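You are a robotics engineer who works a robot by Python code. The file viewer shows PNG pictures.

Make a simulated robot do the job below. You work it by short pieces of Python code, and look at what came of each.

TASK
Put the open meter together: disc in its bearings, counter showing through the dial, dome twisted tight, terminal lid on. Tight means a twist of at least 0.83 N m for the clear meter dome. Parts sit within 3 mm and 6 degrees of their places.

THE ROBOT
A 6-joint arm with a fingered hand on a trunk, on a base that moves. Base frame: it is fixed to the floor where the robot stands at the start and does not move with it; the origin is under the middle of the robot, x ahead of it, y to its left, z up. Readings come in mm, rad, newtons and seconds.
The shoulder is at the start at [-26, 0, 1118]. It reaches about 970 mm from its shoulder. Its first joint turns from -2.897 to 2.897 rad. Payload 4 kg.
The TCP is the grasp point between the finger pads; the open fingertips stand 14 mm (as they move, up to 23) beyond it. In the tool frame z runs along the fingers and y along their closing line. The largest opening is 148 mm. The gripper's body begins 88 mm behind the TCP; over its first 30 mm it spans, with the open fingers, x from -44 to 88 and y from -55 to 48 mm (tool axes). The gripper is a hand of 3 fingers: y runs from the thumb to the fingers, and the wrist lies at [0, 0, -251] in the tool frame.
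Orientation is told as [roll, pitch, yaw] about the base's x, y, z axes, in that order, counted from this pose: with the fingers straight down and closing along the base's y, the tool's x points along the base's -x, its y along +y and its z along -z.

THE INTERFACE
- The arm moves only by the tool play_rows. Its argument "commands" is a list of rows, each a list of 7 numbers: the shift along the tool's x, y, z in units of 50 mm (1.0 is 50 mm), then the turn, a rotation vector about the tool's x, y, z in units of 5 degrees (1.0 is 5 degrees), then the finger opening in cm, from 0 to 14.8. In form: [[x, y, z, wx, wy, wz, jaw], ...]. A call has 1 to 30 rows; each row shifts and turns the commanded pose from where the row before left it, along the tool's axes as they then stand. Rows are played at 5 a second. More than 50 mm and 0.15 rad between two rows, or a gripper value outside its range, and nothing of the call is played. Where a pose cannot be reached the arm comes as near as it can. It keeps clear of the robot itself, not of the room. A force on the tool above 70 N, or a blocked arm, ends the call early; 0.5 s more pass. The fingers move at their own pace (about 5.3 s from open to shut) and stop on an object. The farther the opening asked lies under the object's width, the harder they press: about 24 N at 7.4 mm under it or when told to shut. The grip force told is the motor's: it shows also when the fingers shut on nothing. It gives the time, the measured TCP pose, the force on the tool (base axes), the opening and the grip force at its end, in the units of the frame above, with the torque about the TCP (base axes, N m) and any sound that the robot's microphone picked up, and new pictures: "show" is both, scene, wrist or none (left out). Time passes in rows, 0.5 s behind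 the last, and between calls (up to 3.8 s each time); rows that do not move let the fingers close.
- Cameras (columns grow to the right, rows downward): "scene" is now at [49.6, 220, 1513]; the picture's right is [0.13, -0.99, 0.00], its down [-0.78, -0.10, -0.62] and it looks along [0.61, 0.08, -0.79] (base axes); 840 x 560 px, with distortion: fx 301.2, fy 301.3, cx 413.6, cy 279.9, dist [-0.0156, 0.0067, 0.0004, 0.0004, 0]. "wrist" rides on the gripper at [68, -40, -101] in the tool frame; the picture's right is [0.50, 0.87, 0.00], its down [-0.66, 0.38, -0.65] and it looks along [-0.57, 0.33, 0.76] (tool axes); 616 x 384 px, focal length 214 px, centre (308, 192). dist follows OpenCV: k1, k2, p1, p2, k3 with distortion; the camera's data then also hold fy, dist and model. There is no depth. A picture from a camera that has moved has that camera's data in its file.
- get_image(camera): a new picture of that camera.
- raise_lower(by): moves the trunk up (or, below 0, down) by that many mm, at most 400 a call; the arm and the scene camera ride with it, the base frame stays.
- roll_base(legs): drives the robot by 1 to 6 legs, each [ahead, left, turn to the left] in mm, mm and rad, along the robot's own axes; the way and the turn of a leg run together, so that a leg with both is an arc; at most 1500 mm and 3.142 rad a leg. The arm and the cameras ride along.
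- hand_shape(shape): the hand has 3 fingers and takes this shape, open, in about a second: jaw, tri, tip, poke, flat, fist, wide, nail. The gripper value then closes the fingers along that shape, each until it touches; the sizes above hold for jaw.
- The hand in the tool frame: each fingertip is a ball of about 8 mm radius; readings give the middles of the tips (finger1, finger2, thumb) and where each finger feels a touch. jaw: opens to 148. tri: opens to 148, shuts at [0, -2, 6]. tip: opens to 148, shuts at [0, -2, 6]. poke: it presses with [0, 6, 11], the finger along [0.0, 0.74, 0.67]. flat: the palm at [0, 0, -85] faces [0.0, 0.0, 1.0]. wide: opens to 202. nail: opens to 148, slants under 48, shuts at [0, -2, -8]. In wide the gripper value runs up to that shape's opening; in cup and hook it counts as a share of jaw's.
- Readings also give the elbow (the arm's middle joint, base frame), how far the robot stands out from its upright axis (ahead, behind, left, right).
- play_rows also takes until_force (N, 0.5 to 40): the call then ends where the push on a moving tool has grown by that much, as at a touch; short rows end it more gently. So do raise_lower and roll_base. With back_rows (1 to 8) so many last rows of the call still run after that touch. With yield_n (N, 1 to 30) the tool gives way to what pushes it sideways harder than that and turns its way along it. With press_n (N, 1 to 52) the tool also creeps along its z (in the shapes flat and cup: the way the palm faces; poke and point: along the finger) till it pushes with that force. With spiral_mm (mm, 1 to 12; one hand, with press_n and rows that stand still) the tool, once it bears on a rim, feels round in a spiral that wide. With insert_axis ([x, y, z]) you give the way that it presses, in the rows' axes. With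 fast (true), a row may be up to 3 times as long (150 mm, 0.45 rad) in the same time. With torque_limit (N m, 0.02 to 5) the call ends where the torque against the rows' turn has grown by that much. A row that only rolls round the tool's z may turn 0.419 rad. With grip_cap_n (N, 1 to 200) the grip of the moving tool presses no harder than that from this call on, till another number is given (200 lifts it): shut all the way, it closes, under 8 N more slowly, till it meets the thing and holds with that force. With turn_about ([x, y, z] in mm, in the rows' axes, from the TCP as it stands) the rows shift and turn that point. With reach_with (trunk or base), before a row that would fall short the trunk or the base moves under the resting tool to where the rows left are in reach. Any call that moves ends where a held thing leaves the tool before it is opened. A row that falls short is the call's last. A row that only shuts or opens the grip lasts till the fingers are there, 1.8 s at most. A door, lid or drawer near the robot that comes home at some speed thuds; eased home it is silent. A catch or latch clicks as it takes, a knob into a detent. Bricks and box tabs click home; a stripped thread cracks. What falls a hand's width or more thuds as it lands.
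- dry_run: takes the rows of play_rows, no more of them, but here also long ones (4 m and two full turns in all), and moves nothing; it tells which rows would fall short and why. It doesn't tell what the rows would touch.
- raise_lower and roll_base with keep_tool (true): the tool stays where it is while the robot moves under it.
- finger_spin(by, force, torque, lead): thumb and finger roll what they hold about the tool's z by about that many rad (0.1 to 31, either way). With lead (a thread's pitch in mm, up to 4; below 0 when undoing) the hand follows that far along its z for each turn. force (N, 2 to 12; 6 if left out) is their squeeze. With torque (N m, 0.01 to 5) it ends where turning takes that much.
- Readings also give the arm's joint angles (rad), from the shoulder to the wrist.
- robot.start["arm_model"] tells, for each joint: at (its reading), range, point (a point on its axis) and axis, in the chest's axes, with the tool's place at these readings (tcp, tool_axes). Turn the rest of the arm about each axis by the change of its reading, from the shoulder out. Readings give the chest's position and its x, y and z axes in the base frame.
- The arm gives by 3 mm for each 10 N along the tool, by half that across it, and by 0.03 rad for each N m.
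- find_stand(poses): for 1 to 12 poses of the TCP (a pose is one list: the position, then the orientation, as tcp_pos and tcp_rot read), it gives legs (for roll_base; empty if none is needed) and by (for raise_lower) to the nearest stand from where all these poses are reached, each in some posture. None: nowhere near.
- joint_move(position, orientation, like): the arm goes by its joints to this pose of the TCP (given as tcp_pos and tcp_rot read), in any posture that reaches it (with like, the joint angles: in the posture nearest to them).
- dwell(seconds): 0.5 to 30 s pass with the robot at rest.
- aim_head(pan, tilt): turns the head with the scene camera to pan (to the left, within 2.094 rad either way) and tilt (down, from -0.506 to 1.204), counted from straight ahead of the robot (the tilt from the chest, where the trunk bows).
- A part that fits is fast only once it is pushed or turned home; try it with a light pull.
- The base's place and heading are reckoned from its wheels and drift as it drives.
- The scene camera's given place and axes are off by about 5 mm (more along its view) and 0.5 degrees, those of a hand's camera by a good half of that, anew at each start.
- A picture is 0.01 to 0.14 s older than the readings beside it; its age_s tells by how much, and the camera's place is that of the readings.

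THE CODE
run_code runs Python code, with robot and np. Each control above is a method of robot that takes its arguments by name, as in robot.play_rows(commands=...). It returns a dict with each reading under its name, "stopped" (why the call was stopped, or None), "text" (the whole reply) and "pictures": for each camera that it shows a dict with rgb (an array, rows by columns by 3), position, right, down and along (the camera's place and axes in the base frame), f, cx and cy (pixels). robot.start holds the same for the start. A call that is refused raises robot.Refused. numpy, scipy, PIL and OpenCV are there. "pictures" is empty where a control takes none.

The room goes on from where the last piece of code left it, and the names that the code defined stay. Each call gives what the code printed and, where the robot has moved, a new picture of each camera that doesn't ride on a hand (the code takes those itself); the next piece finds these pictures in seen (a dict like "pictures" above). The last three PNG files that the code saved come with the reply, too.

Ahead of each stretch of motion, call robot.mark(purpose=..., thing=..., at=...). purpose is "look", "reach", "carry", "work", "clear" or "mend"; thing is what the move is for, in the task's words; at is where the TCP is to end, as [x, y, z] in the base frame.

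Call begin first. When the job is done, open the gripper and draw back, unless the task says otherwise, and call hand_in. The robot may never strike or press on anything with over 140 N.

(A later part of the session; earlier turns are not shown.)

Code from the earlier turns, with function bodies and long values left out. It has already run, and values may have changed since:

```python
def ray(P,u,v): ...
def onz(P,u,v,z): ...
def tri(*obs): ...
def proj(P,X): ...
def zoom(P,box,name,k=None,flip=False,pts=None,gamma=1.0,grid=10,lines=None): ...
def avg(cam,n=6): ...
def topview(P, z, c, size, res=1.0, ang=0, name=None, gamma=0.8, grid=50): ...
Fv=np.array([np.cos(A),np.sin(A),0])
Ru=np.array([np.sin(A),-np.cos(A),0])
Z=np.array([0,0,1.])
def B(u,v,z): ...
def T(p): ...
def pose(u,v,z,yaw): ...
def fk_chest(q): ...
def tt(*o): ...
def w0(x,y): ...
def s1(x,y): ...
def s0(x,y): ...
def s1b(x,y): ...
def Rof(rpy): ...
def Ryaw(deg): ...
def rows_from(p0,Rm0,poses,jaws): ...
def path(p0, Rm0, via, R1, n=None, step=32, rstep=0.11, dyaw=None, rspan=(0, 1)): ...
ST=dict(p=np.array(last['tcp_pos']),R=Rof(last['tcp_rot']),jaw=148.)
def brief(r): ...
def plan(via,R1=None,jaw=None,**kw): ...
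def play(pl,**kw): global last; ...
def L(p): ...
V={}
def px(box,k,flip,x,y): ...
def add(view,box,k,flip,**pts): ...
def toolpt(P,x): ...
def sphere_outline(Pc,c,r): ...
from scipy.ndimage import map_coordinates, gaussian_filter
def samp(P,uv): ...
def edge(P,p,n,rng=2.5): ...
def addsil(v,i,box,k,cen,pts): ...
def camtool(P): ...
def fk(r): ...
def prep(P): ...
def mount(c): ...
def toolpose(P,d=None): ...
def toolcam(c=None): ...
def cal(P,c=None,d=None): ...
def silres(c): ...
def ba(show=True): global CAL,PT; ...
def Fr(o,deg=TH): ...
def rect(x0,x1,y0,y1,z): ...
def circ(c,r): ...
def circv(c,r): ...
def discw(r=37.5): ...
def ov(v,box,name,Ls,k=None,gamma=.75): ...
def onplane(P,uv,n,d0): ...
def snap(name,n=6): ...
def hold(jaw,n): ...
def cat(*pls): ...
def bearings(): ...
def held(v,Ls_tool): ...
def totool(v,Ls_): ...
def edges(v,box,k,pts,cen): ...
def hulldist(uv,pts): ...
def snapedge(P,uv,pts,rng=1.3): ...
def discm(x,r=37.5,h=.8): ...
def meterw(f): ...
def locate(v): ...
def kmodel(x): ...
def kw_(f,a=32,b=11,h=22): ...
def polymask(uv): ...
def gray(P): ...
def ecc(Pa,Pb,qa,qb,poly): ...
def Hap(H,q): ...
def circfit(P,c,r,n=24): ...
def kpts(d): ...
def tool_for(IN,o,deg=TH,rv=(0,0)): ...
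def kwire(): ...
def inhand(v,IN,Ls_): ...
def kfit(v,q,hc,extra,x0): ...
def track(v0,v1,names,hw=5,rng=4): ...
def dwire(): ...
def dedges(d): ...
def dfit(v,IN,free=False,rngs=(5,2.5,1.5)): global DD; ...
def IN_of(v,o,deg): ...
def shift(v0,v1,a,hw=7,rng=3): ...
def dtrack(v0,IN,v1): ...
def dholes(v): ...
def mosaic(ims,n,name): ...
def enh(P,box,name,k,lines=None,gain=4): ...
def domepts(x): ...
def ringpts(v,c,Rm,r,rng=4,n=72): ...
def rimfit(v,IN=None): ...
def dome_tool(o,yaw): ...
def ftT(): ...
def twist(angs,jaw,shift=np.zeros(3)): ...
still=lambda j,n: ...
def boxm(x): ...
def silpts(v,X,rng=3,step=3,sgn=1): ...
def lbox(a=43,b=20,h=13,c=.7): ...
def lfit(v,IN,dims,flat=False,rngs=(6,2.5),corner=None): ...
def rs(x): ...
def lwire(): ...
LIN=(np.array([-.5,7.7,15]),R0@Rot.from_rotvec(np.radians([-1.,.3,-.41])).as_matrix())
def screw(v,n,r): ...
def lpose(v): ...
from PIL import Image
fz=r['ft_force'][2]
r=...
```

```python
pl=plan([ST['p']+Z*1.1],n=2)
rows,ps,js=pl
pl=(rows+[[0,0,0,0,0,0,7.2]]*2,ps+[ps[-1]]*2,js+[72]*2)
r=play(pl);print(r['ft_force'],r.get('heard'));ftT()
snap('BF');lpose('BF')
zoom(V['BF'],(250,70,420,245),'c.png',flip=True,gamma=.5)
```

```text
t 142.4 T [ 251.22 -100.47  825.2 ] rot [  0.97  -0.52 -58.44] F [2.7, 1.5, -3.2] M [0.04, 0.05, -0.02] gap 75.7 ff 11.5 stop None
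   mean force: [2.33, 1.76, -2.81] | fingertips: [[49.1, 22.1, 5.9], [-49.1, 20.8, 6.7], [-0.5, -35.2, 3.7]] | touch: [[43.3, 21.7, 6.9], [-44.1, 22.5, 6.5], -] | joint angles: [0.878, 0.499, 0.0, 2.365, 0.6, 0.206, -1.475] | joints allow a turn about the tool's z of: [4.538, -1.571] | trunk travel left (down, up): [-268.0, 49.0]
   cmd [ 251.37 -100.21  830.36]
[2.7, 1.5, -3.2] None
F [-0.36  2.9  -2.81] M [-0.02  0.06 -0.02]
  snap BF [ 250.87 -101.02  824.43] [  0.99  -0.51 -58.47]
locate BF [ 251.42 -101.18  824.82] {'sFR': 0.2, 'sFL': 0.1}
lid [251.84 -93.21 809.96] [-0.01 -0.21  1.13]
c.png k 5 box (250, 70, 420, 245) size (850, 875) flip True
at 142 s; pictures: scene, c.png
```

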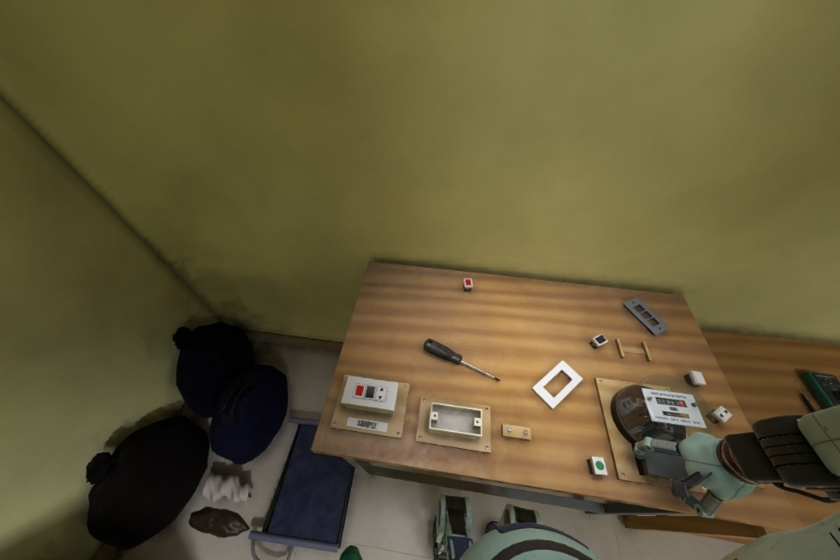

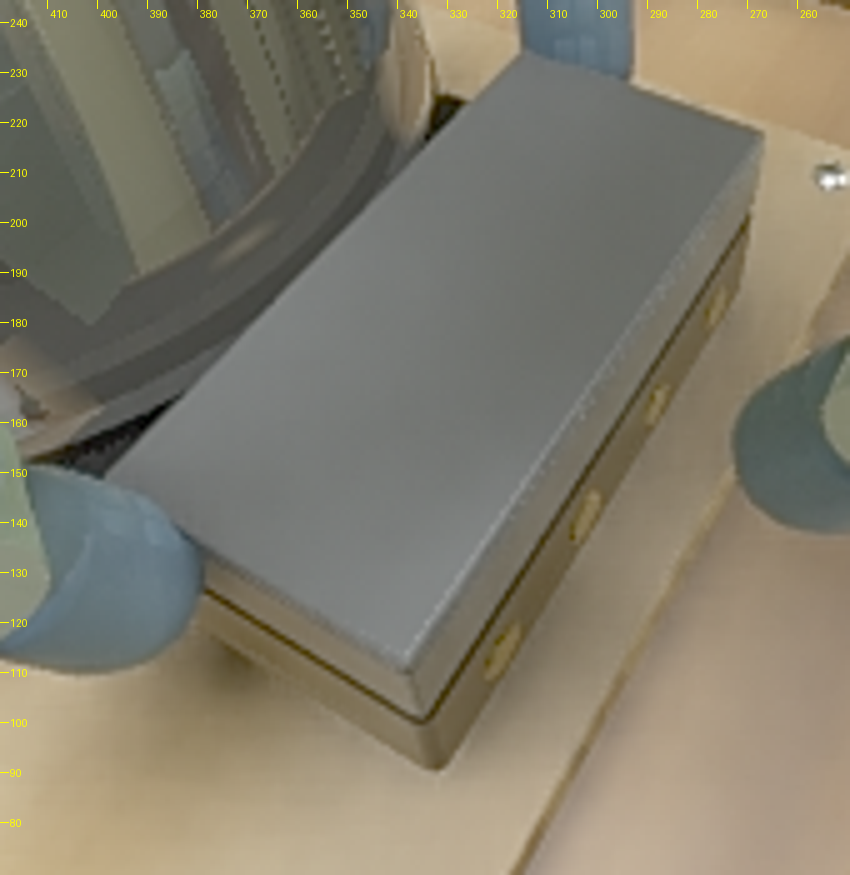

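```python
end=B(262,-150,965)
pl=plan([B(251.4,-104,870),end],jaw=108,n=8)
print(robot.dry_run(commands=pl[0])['text'])
robot.mark(purpose='clear',thing='terminal lid',at=L(end))
r=play(hold(108,1))
print(r['fingertips'],r['touch'],r.get('heard'))
if r['finger_gap']>102:
    r=play(plan([B(251.4,-104,870),end],jaw=108,n=8))
    print(r['text'])
    snap('BG')
    S=avg('scene')
    zoom(S,(570,330,760,510),'a.png',gamma=.7)
    zoom(V['BG'],(200,20,540,290),'b.png',flip=True,gamma=.7,grid=0)
```

```text
every row is in reach
fingertips at the last pose, as now bent (base frame): [[544.0, 151.0, 955.0], [595.0, 68.0, 956.0], [521.0, 79.0, 956.0]]
t 143.8 T [ 251.11 -100.87  827.1 ] rot [  0.97  -0.52 -58.44] F [0.3, -0.4, -0.2] M [0.01, 0.01, -0.02] gap 108.8 ff 0.0 stop None
   mean force: [0.79, 0.41, -1.02] | fingertips: [[54.1, 30.7, 6.5], [-53.8, 30.5, 6.7], [-0.3, -61.9, 6.6]] | joint angles: [0.88, 0.496, 0.0, 2.365, 0.597, 0.208, -1.473] | joints allow a turn about the tool's z of: [4.538, -1.571] | trunk travel left (down, up): [-268.0, 49.0]
   cmd [ 251.37 -100.21  830.36]
Traceback (most recent call last):
  File "code96", line 6, in <module>
    print(r['fingertips'],r['touch'],r.get('heard'))
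                          ~^^^^^^^^^
KeyError: 'touch'
at 144 s; pictures: scene
```

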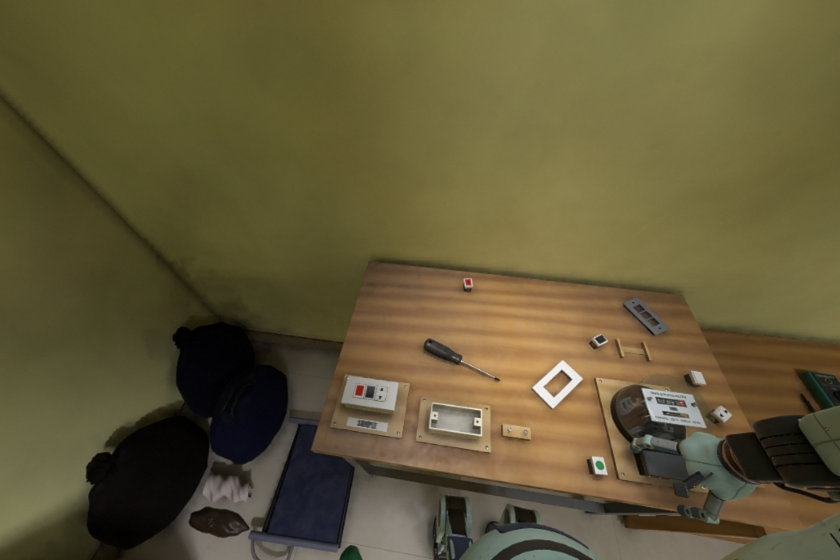

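```python
snap('BG0')
robot.mark(purpose='clear',thing='terminal lid',at=L(end))
r=play(plan([B(251.4,-104,870),end],jaw=108,n=8))
print(r['text'])
snap('BG')
S=avg('scene')
zoom(S,(570,330,760,510),'a.png',gamma=.7)
zoom(V['BG'],(220,40,520,270),'b.png',flip=True,gamma=.7,grid=0)
zoom(V['BG0'],(250,70,420,245),'c.png',flip=True,gamma=.5)
```

```text
snap BG0 [ 251.11 -101.47  825.96] [  1.04  -0.51 -58.52]
t 145.7 T [ 263.49 -151.43  962.  ] rot [  1.15  -0.52 -58.5 ] F [0.9, -0.4, -0.5] M [-0.03, -0.02, -0.03] gap 108.6 ff 0.0 stop None
   fingertips: [[54.1, 30.7, 6.5], [-53.8, 30.5, 6.7], [-0.3, -61.9, 6.6]] | joint angles: [1.072, 0.098, 0.0, 2.393, 0.248, 0.581, -1.286] | joints allow a turn about the tool's z of: [4.189, -1.745] | trunk travel left (down, up): [-268.0, 49.0]
   cmd [ 262. -150.  965.]
time_s: 145.7
tcp_pos: [550.6, 96.1, 962.0]
tcp_rot: [0.02, -0.009, -1.021]
ft_force: [0.9, -0.4, -0.5]
torque: [-0.03, -0.02, -0.03]
finger_gap: 108.6
finger_force: 0.0
shape: tri
fingertips: [[54.1, 30.7, 6.5], [-53.8, 30.5, 6.7], [-0.3, -61.9, 6.6]]
joint angles: [1.072, 0.098, 0.0, 2.393, 0.248, 0.581, -1.286]
elbow: [370.2, 236.0, 1476.6]
joints allow a turn about the tool's z of: [4.189, -1.745]
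trunk travel left (down, up): [-268.0, 49.0]
robot x, y, heading: [282.8, 266.0, 0.532]
stands out: [260.0, 283.0, 334.0, 352.0]
chest position: [236.2, 233.1, 1120.4]
chest axes: [[0.8506, 0.5071, -0.1394], [-0.5121, 0.859, 0.0001], [0.1198, 0.0713, 0.9902]]
head pan, tilt: [0.129, 0.906]
  snap BG [ 262.91 -151.31  961.65] [  1.09  -0.53 -58.54]
noise 1.0826181088998748
a.png k 5 box (570, 330, 760, 510) size (950, 900) flip False
b.png k 4 box (220, 40, 520, 270) size (1200, 920) flip True
c.png k 5 box (250, 70, 420, 245) size (850, 875) flip True
at 146 s; pictures: scene, a.png, b.png, c.png
```

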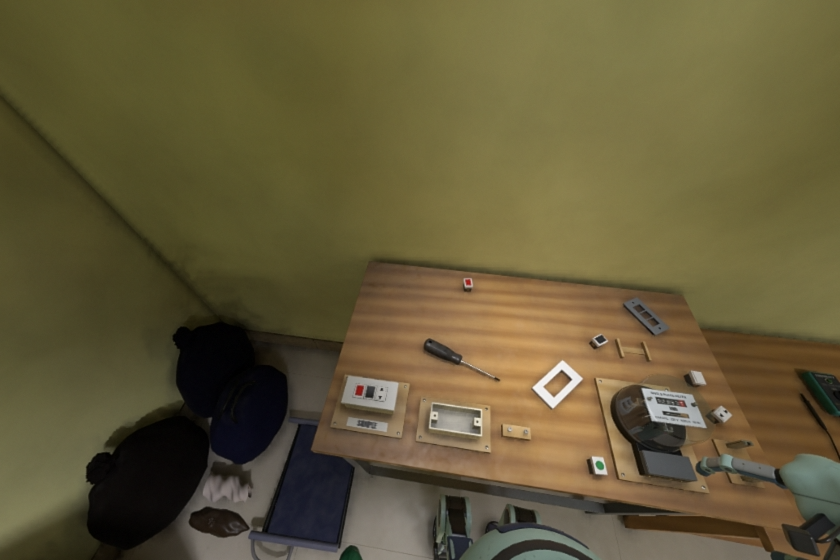

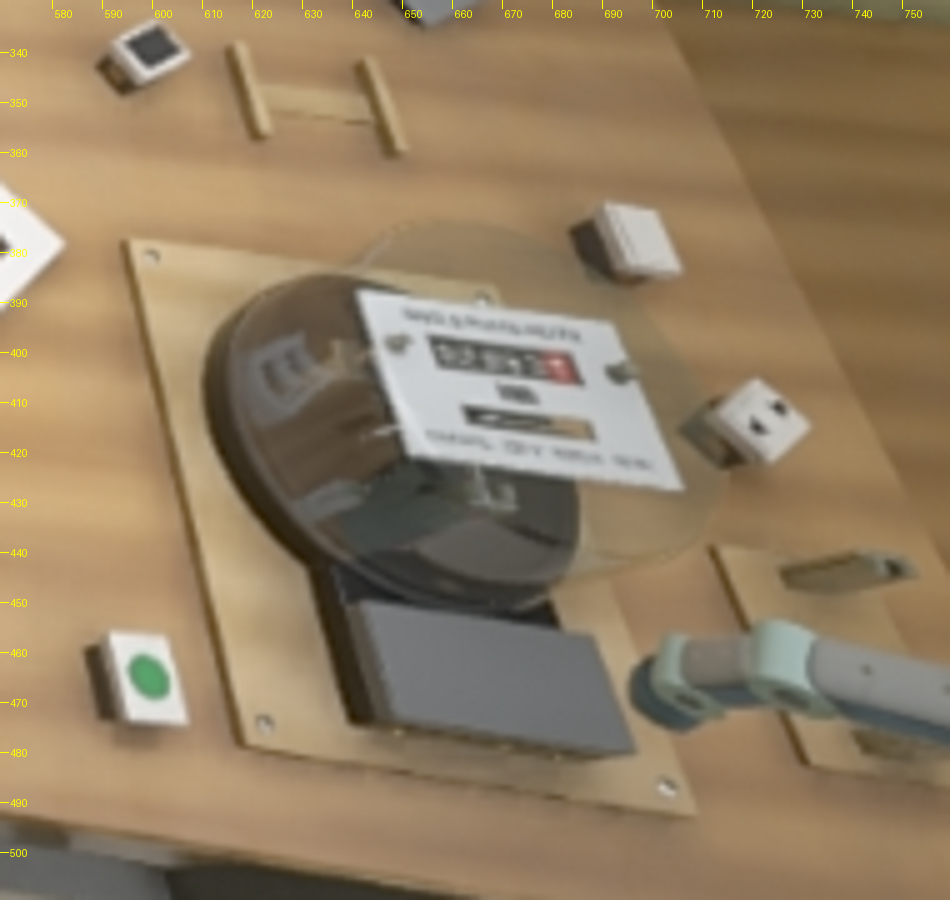

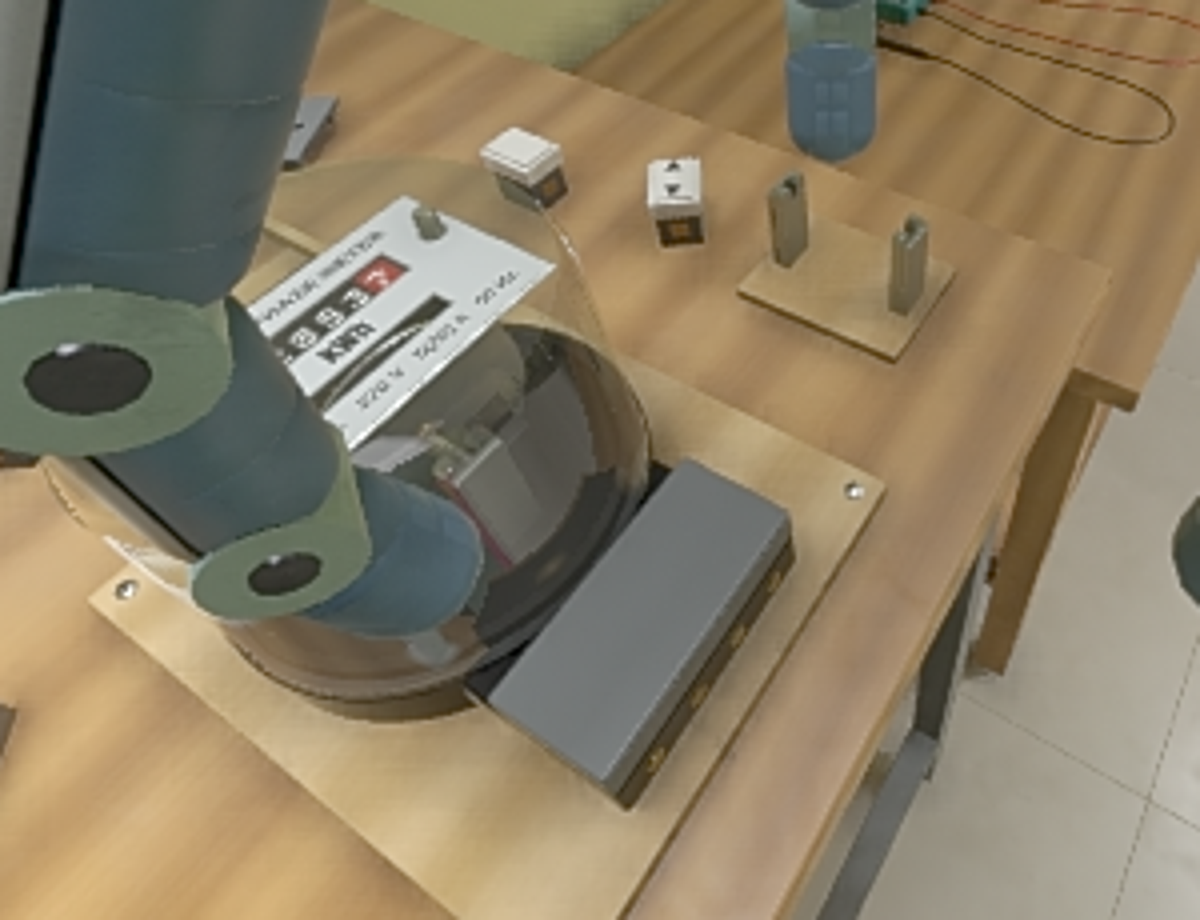

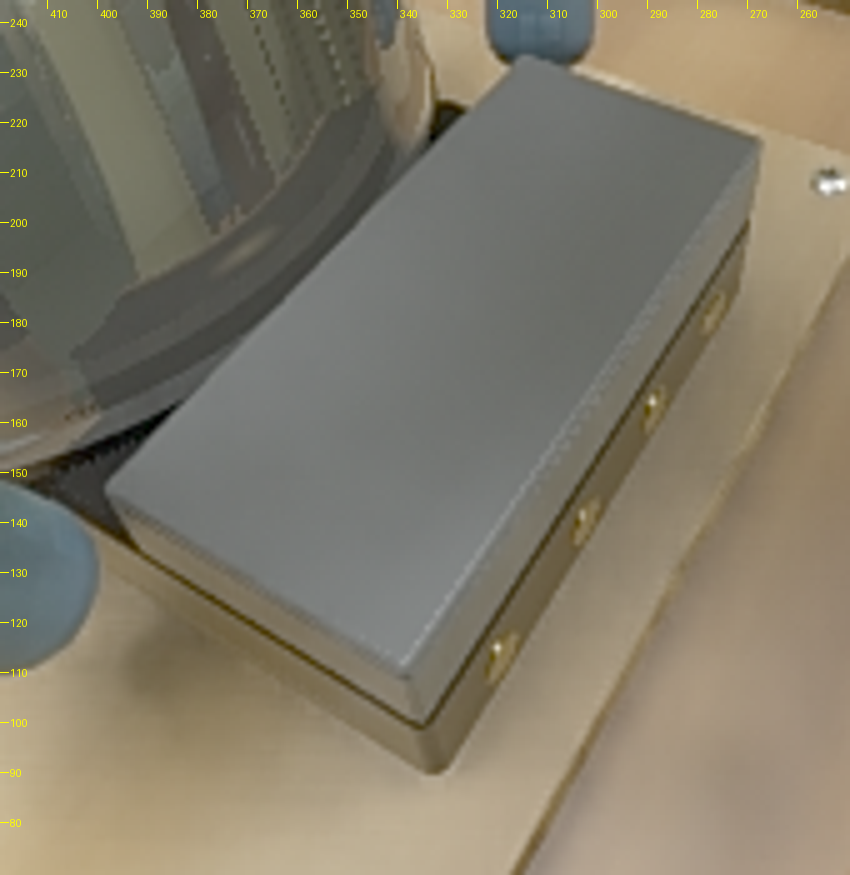

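```python
S0=robot.start['pictures']['scene']
def tv(P,z=785):
    us=np.arange(-520,560,1.);vs=np.arange(450,-200,-1.)
    U,Vv=np.meshgrid(us,vs);X=B(0,0,z)+U.reshape(-1,1)*Ru+Vv.reshape(-1,1)*Fv
    uv=proj(P,X);a=np.stack([map_coordinates(P['rgb'][...,i].astype(float),[uv[:,1],uv[:,0]],order=1) for i in range(3)],-1).reshape(len(vs),len(us),3)
    return np.clip(a,0,255).astype(np.uint8)
Image.fromarray(np.vstack([tv(S0),tv(S)])).save('a.png')
```

```text
at 146 s; pictures: a.png
```

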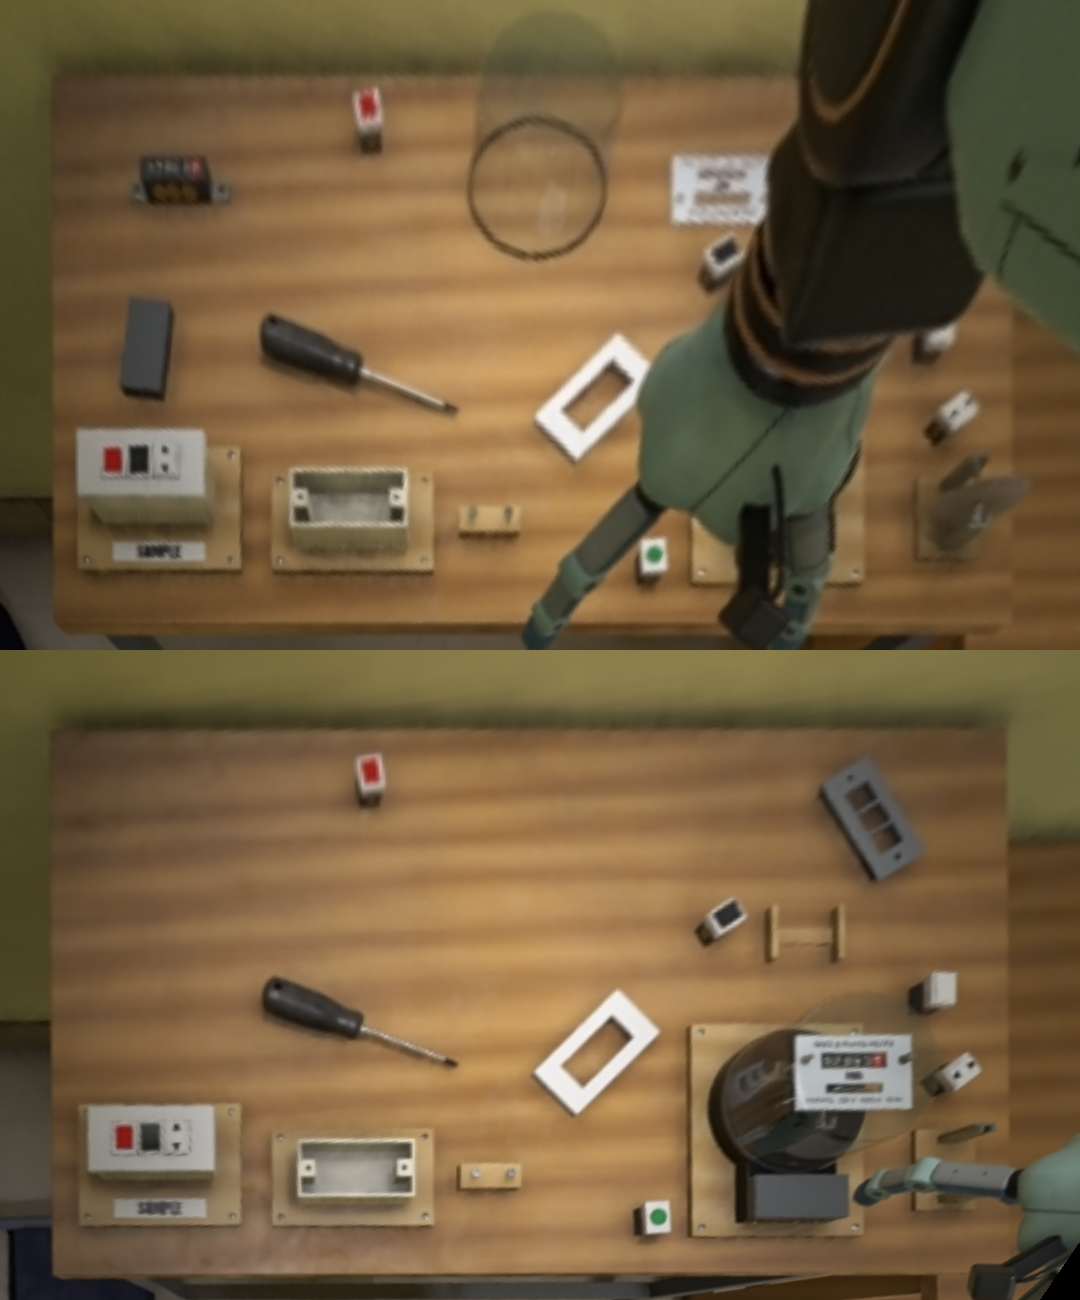

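Request:
hand_in()

```text
Handed in.
```

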